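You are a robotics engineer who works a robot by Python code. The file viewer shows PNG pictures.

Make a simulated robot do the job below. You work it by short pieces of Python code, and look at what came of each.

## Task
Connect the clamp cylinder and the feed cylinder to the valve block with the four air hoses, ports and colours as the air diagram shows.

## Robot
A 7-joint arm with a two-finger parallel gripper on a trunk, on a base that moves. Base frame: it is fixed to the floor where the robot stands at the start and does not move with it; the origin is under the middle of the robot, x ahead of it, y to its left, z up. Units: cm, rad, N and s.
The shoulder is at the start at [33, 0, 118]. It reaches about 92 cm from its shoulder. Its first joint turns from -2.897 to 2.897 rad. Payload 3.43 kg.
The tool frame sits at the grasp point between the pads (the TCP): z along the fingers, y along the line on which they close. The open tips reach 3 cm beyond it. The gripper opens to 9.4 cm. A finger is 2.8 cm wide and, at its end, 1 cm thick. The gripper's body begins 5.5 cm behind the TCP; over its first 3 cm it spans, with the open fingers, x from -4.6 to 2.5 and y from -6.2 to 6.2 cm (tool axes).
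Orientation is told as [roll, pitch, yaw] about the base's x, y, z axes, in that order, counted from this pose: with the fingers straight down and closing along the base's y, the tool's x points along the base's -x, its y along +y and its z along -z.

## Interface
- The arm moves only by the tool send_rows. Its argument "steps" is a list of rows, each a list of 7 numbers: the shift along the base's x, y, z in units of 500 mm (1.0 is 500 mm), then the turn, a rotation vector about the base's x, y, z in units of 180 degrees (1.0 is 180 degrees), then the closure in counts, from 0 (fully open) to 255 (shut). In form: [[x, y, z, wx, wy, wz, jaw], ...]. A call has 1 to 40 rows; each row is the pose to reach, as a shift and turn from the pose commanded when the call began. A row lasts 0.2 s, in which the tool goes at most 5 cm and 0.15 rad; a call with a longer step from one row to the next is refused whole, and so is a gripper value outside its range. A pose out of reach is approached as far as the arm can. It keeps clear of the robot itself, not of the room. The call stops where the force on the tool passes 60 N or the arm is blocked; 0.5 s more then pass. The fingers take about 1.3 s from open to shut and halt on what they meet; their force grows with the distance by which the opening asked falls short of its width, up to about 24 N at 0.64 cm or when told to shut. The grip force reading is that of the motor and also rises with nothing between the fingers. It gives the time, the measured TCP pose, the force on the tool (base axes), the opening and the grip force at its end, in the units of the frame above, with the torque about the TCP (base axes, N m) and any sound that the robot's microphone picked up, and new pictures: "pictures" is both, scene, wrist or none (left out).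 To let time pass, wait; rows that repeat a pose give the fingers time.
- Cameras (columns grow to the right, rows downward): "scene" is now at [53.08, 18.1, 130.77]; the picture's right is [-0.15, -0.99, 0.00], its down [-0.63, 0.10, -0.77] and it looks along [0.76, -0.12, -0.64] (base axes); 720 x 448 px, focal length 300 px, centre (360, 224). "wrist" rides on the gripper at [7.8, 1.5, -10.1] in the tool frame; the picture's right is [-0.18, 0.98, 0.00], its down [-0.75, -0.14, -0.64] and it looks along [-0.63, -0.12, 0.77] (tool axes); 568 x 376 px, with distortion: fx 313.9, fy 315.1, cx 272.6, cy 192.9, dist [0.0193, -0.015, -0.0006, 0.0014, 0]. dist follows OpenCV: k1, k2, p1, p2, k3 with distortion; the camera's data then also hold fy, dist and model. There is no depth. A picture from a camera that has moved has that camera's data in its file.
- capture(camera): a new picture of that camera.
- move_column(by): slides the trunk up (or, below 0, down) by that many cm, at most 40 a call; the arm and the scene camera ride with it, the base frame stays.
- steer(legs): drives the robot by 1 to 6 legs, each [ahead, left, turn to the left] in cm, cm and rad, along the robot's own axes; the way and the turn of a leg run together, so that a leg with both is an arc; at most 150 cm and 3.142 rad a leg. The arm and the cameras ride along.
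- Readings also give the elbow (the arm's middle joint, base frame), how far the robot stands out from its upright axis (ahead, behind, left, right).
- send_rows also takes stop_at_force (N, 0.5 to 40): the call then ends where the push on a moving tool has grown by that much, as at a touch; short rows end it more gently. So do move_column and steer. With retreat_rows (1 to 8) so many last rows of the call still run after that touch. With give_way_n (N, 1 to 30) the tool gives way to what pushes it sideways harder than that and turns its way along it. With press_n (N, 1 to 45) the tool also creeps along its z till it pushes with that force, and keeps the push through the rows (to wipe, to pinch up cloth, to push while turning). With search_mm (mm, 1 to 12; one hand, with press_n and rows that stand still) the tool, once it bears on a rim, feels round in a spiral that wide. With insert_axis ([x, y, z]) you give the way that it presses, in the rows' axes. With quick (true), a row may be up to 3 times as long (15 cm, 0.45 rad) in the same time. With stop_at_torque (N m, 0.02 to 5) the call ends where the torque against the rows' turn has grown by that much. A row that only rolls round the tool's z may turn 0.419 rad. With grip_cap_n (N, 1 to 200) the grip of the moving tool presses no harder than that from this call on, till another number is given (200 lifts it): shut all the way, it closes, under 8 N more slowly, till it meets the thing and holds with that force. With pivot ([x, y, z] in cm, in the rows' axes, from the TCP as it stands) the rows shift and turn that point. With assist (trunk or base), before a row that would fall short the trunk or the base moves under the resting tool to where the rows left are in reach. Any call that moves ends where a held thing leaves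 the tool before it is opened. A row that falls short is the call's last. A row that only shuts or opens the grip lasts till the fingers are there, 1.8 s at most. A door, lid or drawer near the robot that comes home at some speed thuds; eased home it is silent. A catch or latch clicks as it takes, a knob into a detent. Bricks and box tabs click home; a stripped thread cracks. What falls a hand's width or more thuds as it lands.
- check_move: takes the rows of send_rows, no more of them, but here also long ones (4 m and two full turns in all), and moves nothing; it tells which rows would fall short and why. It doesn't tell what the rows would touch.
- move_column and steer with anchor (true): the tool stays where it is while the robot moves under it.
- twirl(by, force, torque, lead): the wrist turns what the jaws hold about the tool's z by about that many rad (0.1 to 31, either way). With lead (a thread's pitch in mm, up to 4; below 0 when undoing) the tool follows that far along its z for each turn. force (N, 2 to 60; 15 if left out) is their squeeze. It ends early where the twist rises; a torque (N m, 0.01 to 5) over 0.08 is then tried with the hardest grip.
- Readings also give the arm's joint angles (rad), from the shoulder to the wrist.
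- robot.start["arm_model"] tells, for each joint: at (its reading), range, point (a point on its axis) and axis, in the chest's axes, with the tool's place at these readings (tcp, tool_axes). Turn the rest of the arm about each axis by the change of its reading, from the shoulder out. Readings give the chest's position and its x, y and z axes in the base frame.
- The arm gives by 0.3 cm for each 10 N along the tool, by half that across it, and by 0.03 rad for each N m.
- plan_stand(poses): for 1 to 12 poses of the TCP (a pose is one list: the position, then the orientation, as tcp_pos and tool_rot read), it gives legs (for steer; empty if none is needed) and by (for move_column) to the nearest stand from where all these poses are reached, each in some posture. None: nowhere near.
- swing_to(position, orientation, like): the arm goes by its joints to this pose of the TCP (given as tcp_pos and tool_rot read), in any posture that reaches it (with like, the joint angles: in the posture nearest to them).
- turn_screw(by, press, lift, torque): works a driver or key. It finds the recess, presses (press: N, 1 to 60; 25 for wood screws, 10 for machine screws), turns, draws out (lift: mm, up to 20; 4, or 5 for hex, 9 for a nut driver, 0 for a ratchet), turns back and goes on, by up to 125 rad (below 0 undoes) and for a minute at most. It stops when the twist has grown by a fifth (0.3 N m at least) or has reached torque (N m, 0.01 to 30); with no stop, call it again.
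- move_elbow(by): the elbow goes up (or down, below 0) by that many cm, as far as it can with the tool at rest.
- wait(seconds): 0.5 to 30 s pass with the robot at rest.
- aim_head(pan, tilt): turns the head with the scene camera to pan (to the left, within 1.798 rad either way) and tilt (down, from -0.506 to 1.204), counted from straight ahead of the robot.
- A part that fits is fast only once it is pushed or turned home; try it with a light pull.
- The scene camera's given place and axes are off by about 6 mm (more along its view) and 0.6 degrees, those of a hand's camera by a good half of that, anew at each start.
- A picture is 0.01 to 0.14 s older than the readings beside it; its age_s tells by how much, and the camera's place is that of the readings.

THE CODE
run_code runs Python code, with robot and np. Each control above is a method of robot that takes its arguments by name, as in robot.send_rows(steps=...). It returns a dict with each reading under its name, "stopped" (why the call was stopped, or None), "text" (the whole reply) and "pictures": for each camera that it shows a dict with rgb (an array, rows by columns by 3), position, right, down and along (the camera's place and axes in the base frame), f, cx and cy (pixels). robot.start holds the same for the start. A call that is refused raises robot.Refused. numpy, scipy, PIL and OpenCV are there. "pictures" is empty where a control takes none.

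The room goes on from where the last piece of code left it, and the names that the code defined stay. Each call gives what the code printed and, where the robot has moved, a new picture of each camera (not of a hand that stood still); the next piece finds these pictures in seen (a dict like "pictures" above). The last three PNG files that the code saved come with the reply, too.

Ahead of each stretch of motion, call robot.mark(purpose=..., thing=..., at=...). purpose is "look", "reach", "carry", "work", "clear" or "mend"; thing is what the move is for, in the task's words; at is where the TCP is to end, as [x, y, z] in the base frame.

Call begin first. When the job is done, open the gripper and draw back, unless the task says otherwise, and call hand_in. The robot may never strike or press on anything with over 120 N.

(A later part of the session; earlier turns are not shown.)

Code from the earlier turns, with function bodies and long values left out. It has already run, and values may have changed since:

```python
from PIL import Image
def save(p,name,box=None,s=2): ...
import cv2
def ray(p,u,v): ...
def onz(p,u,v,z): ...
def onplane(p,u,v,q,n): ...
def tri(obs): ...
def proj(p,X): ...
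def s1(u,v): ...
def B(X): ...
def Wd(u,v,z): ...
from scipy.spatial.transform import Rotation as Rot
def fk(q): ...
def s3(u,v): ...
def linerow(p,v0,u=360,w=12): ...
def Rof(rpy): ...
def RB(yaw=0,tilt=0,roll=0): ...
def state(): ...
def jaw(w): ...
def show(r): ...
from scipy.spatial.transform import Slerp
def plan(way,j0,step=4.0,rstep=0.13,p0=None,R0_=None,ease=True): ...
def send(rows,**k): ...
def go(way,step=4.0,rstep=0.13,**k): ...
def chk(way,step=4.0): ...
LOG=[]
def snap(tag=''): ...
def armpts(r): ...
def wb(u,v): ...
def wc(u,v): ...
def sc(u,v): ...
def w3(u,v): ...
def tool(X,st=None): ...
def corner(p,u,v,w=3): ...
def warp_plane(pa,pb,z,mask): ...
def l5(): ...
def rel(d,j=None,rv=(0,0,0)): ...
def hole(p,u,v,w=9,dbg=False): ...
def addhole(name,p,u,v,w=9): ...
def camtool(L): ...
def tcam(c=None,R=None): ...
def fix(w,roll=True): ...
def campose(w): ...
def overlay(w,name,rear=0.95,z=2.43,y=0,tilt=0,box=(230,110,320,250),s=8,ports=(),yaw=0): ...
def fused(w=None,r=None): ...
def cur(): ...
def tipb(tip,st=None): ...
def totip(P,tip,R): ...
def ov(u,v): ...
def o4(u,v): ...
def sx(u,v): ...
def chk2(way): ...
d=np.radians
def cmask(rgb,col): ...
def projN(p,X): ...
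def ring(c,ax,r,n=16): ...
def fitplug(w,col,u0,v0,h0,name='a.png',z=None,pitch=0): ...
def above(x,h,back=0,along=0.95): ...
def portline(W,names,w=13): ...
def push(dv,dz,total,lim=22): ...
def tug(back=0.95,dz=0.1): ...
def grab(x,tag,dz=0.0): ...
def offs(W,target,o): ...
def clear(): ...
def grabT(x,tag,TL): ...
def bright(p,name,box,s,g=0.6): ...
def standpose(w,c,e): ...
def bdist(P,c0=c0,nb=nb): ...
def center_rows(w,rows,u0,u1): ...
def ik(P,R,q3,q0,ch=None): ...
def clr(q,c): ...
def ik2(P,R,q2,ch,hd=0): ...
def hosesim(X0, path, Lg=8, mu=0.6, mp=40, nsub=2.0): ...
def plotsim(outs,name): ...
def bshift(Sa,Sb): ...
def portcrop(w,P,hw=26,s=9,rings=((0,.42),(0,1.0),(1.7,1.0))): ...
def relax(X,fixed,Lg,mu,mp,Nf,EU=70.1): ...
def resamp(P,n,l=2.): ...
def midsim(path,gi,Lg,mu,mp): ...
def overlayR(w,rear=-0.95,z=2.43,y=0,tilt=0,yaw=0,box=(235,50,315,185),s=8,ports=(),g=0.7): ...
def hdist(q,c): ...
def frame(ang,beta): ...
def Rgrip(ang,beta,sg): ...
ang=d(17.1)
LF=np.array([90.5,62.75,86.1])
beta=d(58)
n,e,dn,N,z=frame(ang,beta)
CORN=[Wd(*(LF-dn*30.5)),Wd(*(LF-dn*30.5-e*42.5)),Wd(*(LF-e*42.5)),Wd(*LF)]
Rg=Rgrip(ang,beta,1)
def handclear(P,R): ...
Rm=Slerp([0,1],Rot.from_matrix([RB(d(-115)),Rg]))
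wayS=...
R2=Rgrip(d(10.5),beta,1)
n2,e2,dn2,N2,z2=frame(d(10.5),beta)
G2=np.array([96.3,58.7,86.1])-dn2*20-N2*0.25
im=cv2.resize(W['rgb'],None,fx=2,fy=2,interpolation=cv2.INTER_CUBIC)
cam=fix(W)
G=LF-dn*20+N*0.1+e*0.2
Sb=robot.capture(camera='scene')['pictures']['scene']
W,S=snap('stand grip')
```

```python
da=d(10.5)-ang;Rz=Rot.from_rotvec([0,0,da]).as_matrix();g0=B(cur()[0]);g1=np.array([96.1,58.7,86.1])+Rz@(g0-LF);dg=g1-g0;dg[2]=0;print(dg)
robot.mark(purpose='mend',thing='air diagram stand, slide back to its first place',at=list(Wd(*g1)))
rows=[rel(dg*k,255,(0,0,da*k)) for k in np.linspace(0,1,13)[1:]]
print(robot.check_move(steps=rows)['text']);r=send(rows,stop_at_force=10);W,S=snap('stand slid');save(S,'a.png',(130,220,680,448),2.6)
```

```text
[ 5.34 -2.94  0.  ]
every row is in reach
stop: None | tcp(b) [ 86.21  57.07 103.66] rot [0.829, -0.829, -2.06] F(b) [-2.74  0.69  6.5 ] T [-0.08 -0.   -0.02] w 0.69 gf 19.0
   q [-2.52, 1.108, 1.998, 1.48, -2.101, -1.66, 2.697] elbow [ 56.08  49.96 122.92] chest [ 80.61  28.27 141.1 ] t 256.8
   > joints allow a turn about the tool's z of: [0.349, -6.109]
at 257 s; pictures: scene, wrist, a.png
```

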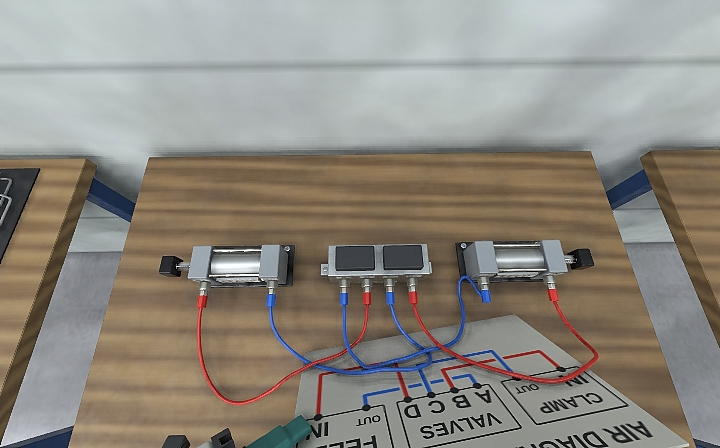

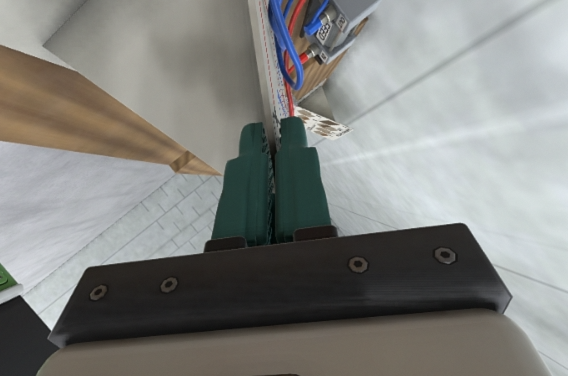

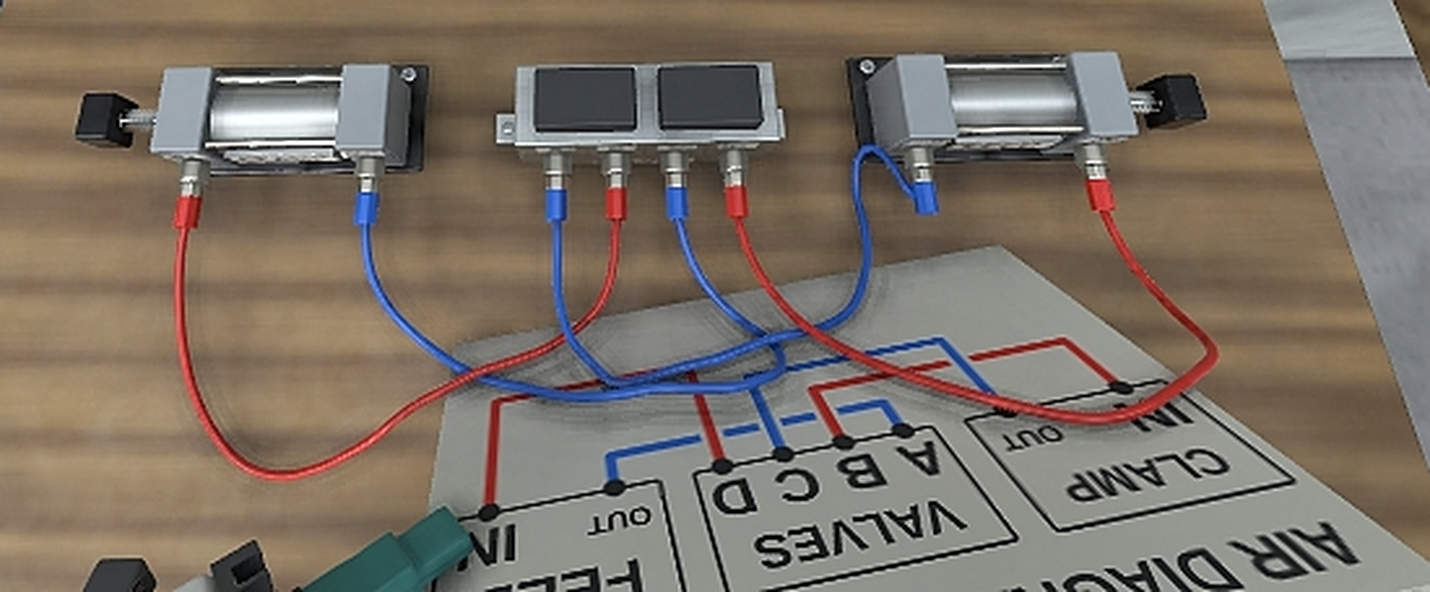

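```python
robot.mark(purpose='clear',thing='air diagram stand',at=list(Wd(76,72,116)))
z2=Rz@z
send([rel((0,0,0),jaw(4.5))],grip_cap_n=200)
p=B(cur()[0]);Rn=cur()[1]
wayC=[(tuple(p-7*z2),Rn,jaw(5.5)),(tuple(p-13*z2+[0,2,3]),Slerp([0,1],Rot.from_matrix([Rn,RB(d(-90))]))(0.2).as_matrix(),jaw(9.4))]
ang=d(10.5);n,e,dn,N,_=frame(ang,beta);LF=np.array([96.1,58.7,86.1]);CORN=[Wd(*(LF-dn*30.5)),Wd(*(LF-dn*30.5-e*42.5)),Wd(*(LF-e*42.5)),Wd(*LF)]
print([handclear(w[0],w[1]) for w in wayC]);chk(wayC,step=3)
r=go(wayC,step=3);print(clear());W,S=snap('end');save(S,'a.png',(130,220,700,448),2.5)
```

```text
stop: None | tcp(b) [ 86.21  57.1  103.63] rot [0.826, -0.833, -2.06] F(b) [-0.8  -0.73 -0.4 ] T [ 0.   -0.03  0.01] w 4.5 gf 0.0
   q [-2.52, 1.108, 1.997, 1.48, -2.1, -1.66, 2.695] elbow [ 56.41  50.22 123.2 ] chest [ 80.63  28.27 141.08] t 258.2
   > mean force: [-0.24, -0.2, 0.28]
   > joints allow a turn about the tool's z of: [0.349, -6.109]
[4.5, 10.6]
7 rows: every row is in reach
stop: None | tcp(b) [ 80.94  68.98 112.72] rot [0.576, -0.699, -1.871] F(b) [ 0.1   0.02 -0.1 ] T [0.01 0.   0.02] w 9.37 gf 0.1
   q [-2.407, 1.342, 1.815, 1.292, -2.131, -1.784, 2.745] elbow [ 56.46  55.15 131.54] chest [ 80.63  28.28 141.11] t 260.1
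   > joints allow a turn about the tool's z of: [0.349, -6.109]
{'upper': 28.1, 'fore': 27.1, 'wrist': 31.1, 'hand': 18.0}
at 260 s; pictures: scene, wrist, a.png
```

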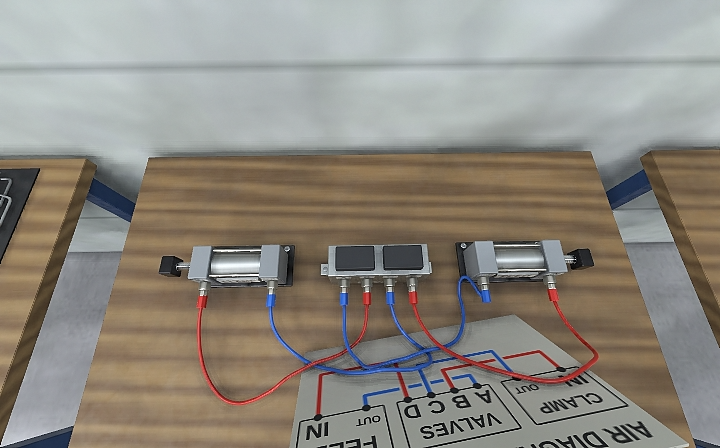

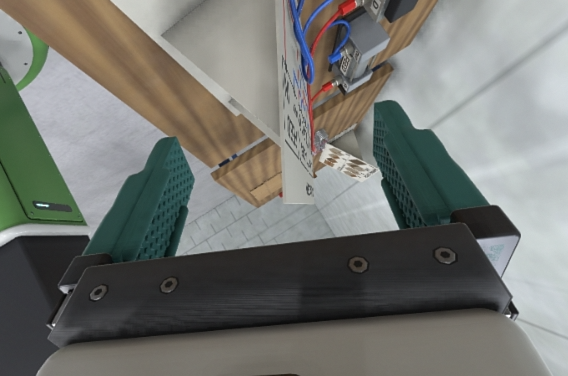

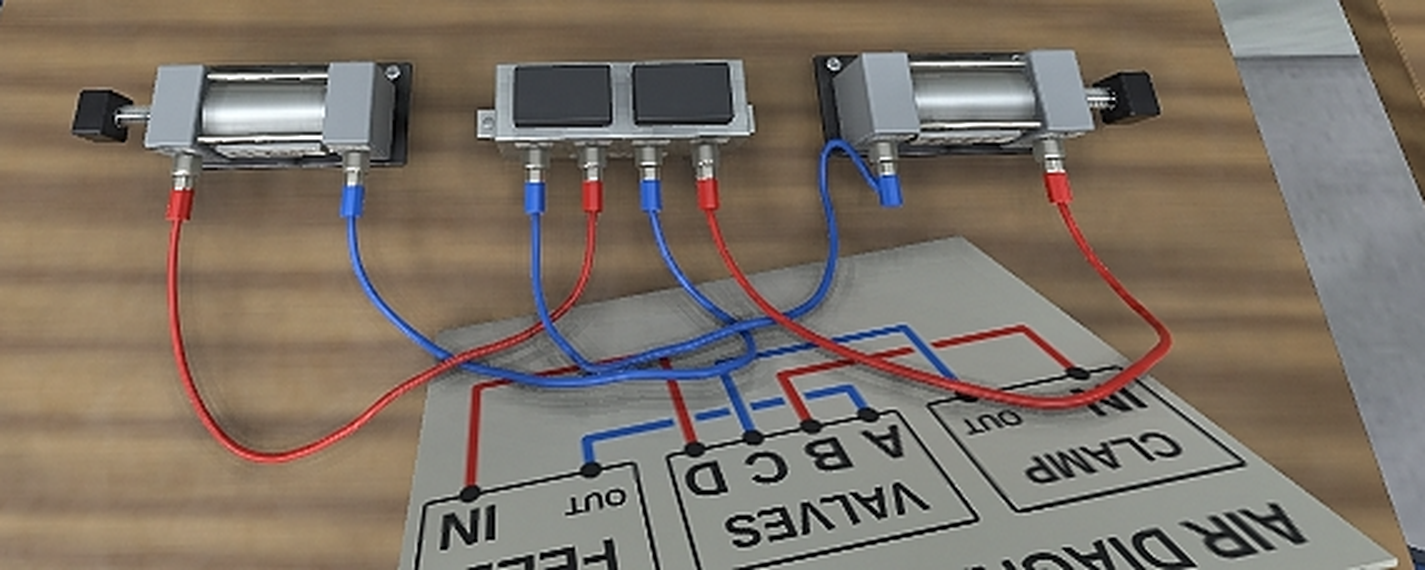

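```python
print('stand foot corners now',B(onz(S,130+962/2.5,220+237/2.5,86.1)),B(onz(S,130+436/2.5,220+332/2.5,86.1)))
So=LOG[42]['S'];print(B(So['position']),B(So['along']),B(LOG[35]['S']['position']),B(LOG[35]['S']['along']))
cr=lambda s:cv2.resize(s['rgb'][225:448,150:710],None,fx=2.3,fy=2.3,interpolation=cv2.INTER_CUBIC)
Image.fromarray(np.vstack([cr(So),cr(S)])).save('a.png')
Image.fromarray(cv2.resize(S['rgb'][262:316,185:575],None,fx=4,fy=4,interpolation=cv2.INTER_CUBIC)).save('b.png')
Image.fromarray(np.vstack([np.hstack([np.rot90(LOG[i]['W']['rgb'],2) for i in pr]) for pr in((37,17),(31,44))])).save('c.png')
```

```text
stand foot corners now [102.41  15.94  86.1 ] [95.57 58.52 86.1 ]
[ 97.76  47.61 149.41] [ 0.36 -0.   -0.93] [ 97.77  47.6  149.26] [ 0.36 -0.   -0.93]
at 260 s; pictures: a.png, b.png, c.png
```

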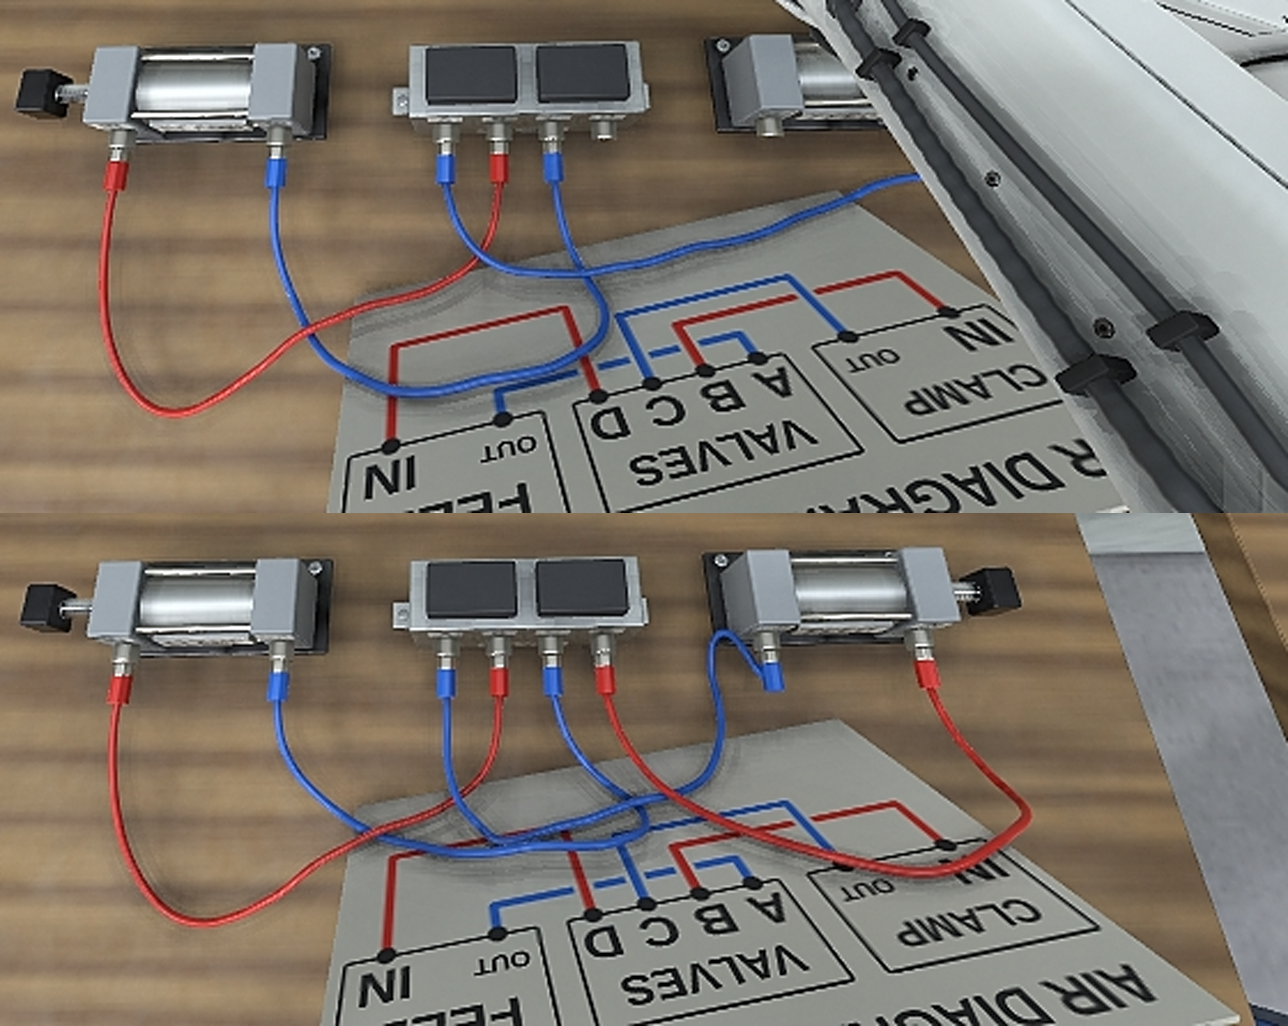

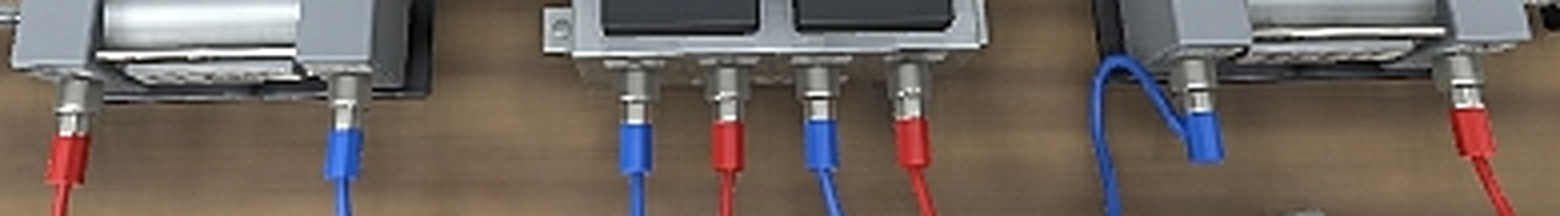

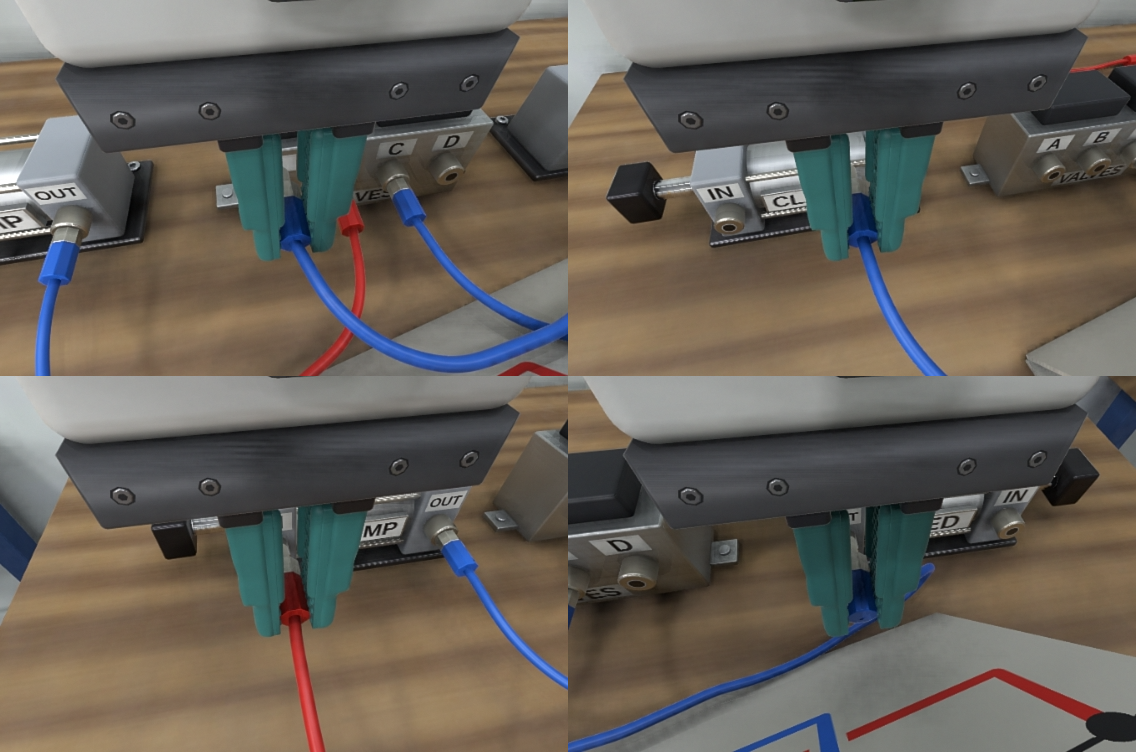

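```python
def cropat(w,P,hw=70,s=3.4,wr=True):
    c=proj(fix(w) if wr else w,Wd(*P));x0,y0=int(c[0]-hw),int(c[1]-hw)
    im=np.array(Image.fromarray(w['rgb']).crop((x0,y0,x0+2*hw,y0+2*hw)));return cv2.resize(np.clip(255*(im/255.)**.8,0,255).astype(np.uint8),(476,476),interpolation=cv2.INTER_CUBIC)
T={l['tag']:i for i,l in enumerate(LOG)};print(T)
Pk=(105.5,25,90)
ims=[cropat(LOG[T[k]]['W'],Pk,90) for k in('Bb near pre',)]
ims=[cv2.resize(LOG[T['Bb near pre']]['W']['rgb'][40:260,170:390],(476,476)),cv2.resize(LOG[T['Bb near grip']]['W']['rgb'][40:260,170:390],(476,476)),cropat(LOG[T['fOUT open']]['W'],Pk,110),cropat(LOG[T['fIN far']]['W'],Pk,70),cropat(LOG[T['D push']]['W'],(106,27,90),100),cropat(LOG[T['D clear']]['W'],(106,26,90),70)]
Image.fromarray(np.vstack([np.hstack(ims[:3]),np.hstack(ims[3:])])).save('a.png')
ims=[cropat(LOG[i]['S'],(103,28,90),55,wr=False) for i in(53,55,57,58,59,len(LOG)-1)]
Image.fromarray(np.vstack([np.hstack(ims[:3]),np.hstack(ims[3:])])).save('b.png')
Image.fromarray(np.vstack([np.hstack([LOG[i]['W']['rgb'] for i in pr]) for pr in((45,46),(47,48),(57,58))])).save('c.png')
```

```text
{'Ba far pre': 0, 'Ba far pre2': 1, 'Ba far touch': 2, 'Ba far grip': 3, 'C far': 4, 'C near': 5, 'C align': 6, 'C push': 7, 'C align2': 8, 'C in': 9, 'C in2': 10, 'to Ba near': 11, 'Ba near pre': 12, 'Ba near at': 13, 'Ba near grip': 14, 'Ba carry1': 15, 'Ba carry2': 16, 'cOUT far': 17, 'cOUT near': 18, 'cOUT align': 19, 'cOUT push': 20, 'R2 right pre': 21, 'R2 right at': 22, 'R2 right grip': 23, 'B far': 24, 'B align': 25, 'B push': 26, 'B open': 27, 'R2 left pre': 28, 'R2 left at': 29, 'R2 left grip': 30, 'cIN far': 31, 'cIN align': 32, 'cIN push': 33, 'Bb far pre': 34, 'Bb far at': 35, 'Bb far grip': 36, 'A far': 37, 'A align': 38, 'A push': 39, 'A open':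 40, 'Bb near pre': 41, 'Bb near at': 42, 'Bb near grip': 43, 'fOUT far': 44, 'fOUT mend1': 45, 'fOUT mend2': 46, 'fOUT mend3': 47, 'fOUT near': 48, 'fOUT align': 49, 'fOUT push': 50, 'fOUT push2': 51, 'fOUT open': 52, 'after fOUT': 53, 'dress pre': 54, 'dress at': 55, 'dress grip': 56, 'dress pulled': 57, 'dress pulled2': 58, 'dress done': 59, 's0': 60, 'R1 right far': 61, 'R1 right pre': 62, 'R1 right at': 63, 'R1 right grip': 64, 'R1 pull1': 65, 'R1 pull2': 66, 'R1 pull3': 67, 'fIN far': 68, 'fIN align': 69, 'fIN push': 70, 'fIN open': 71, 'R1 left far': 72, 'R1 hose pre': 73, 'elbow up': 74, 'R1 hose grip': 75, 'R1 hose laid': 76, 'R1 left far2': 77, 'R1 left far3': 78, 'R1 left far4': 79, 'R1 left pre': 80, 'R1 left at': 81, 'R1 left grip': 82, 'D carry': 83, 'D far': 84, 'D align': 85, 'D push': 86, 'D clear': 87, 'stand pre': 88, 'stand grip': 89, 'stand slid': 90, 'end': 91}
at 260 s; pictures: a.png, b.png, c.png
```

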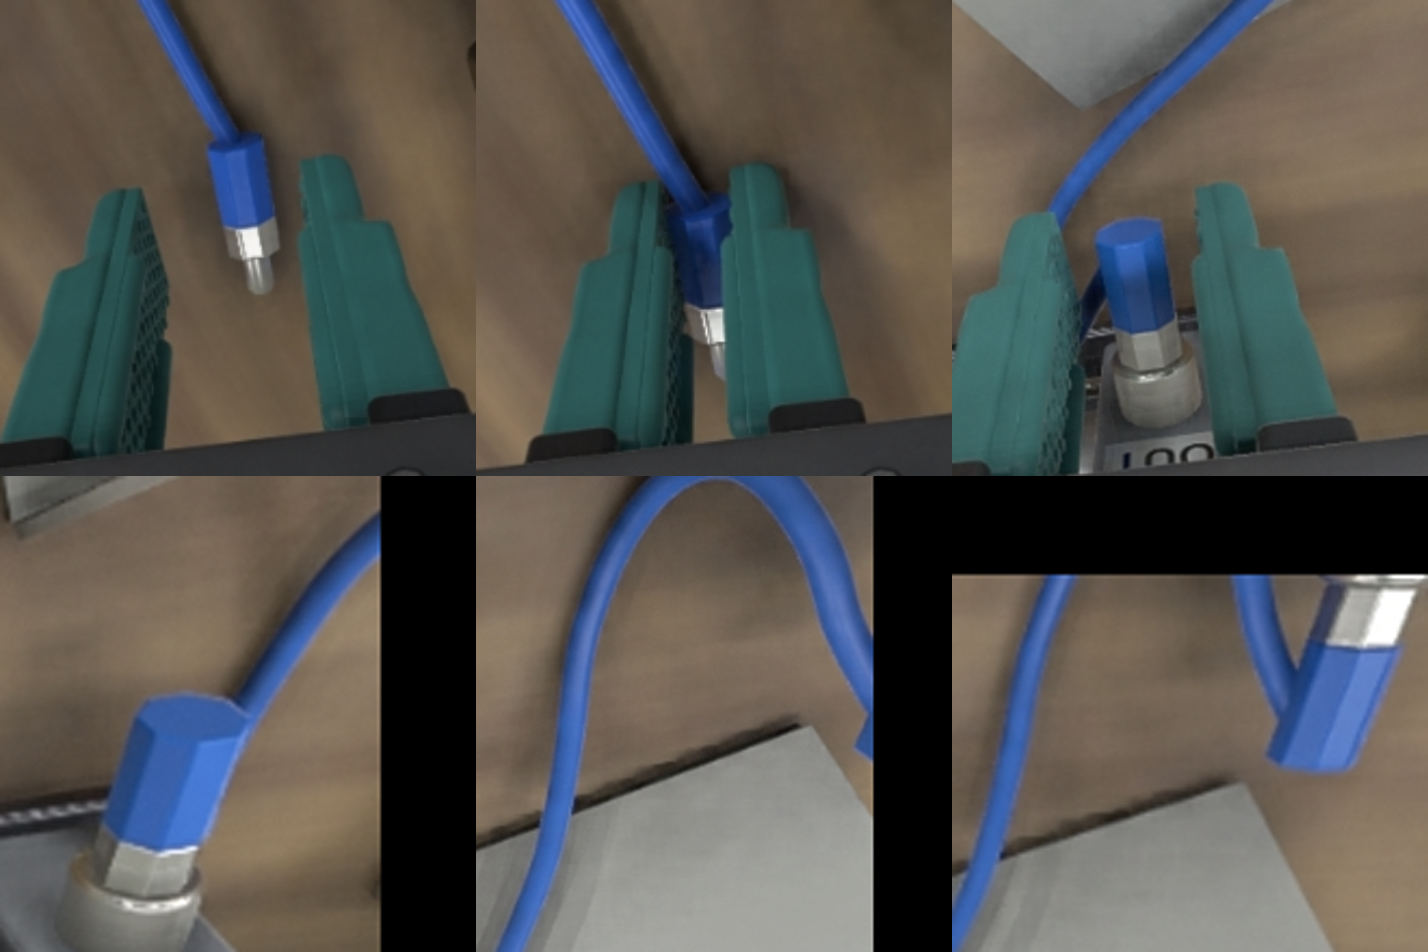

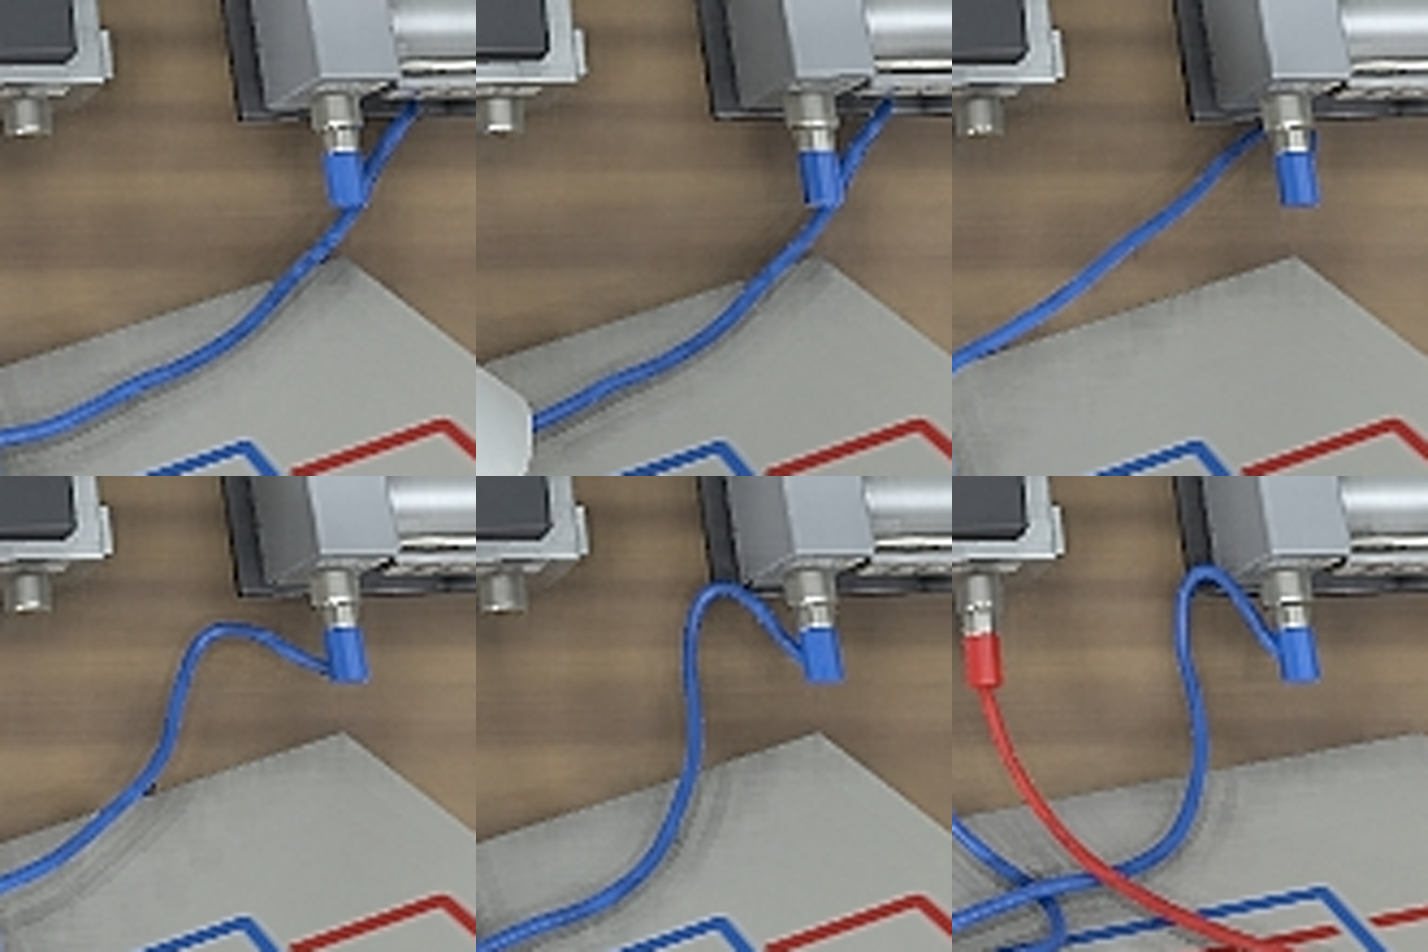

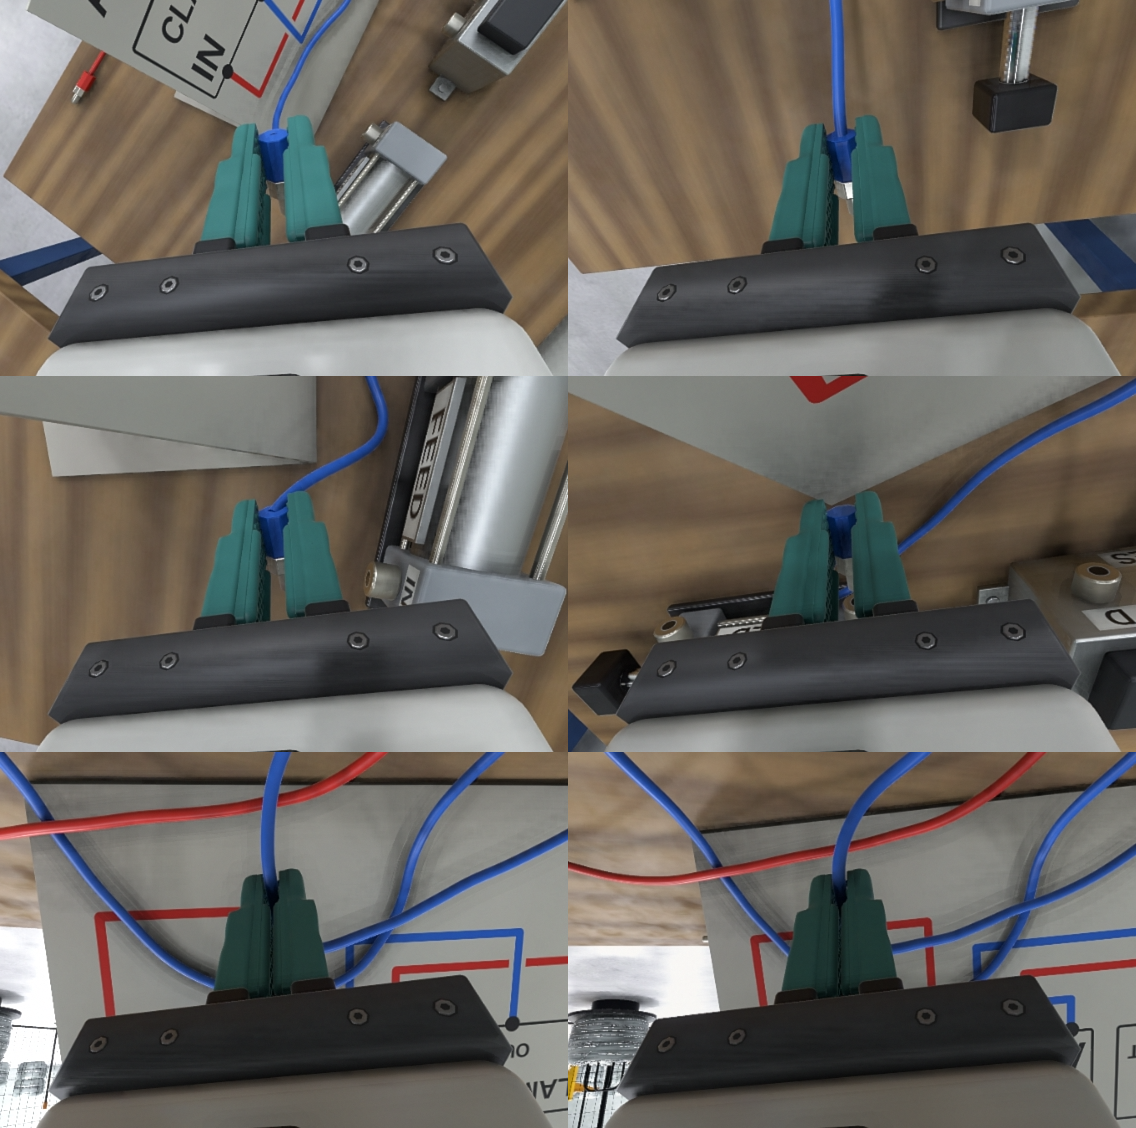

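Request:
hand_in()

```text
Handed in.
```

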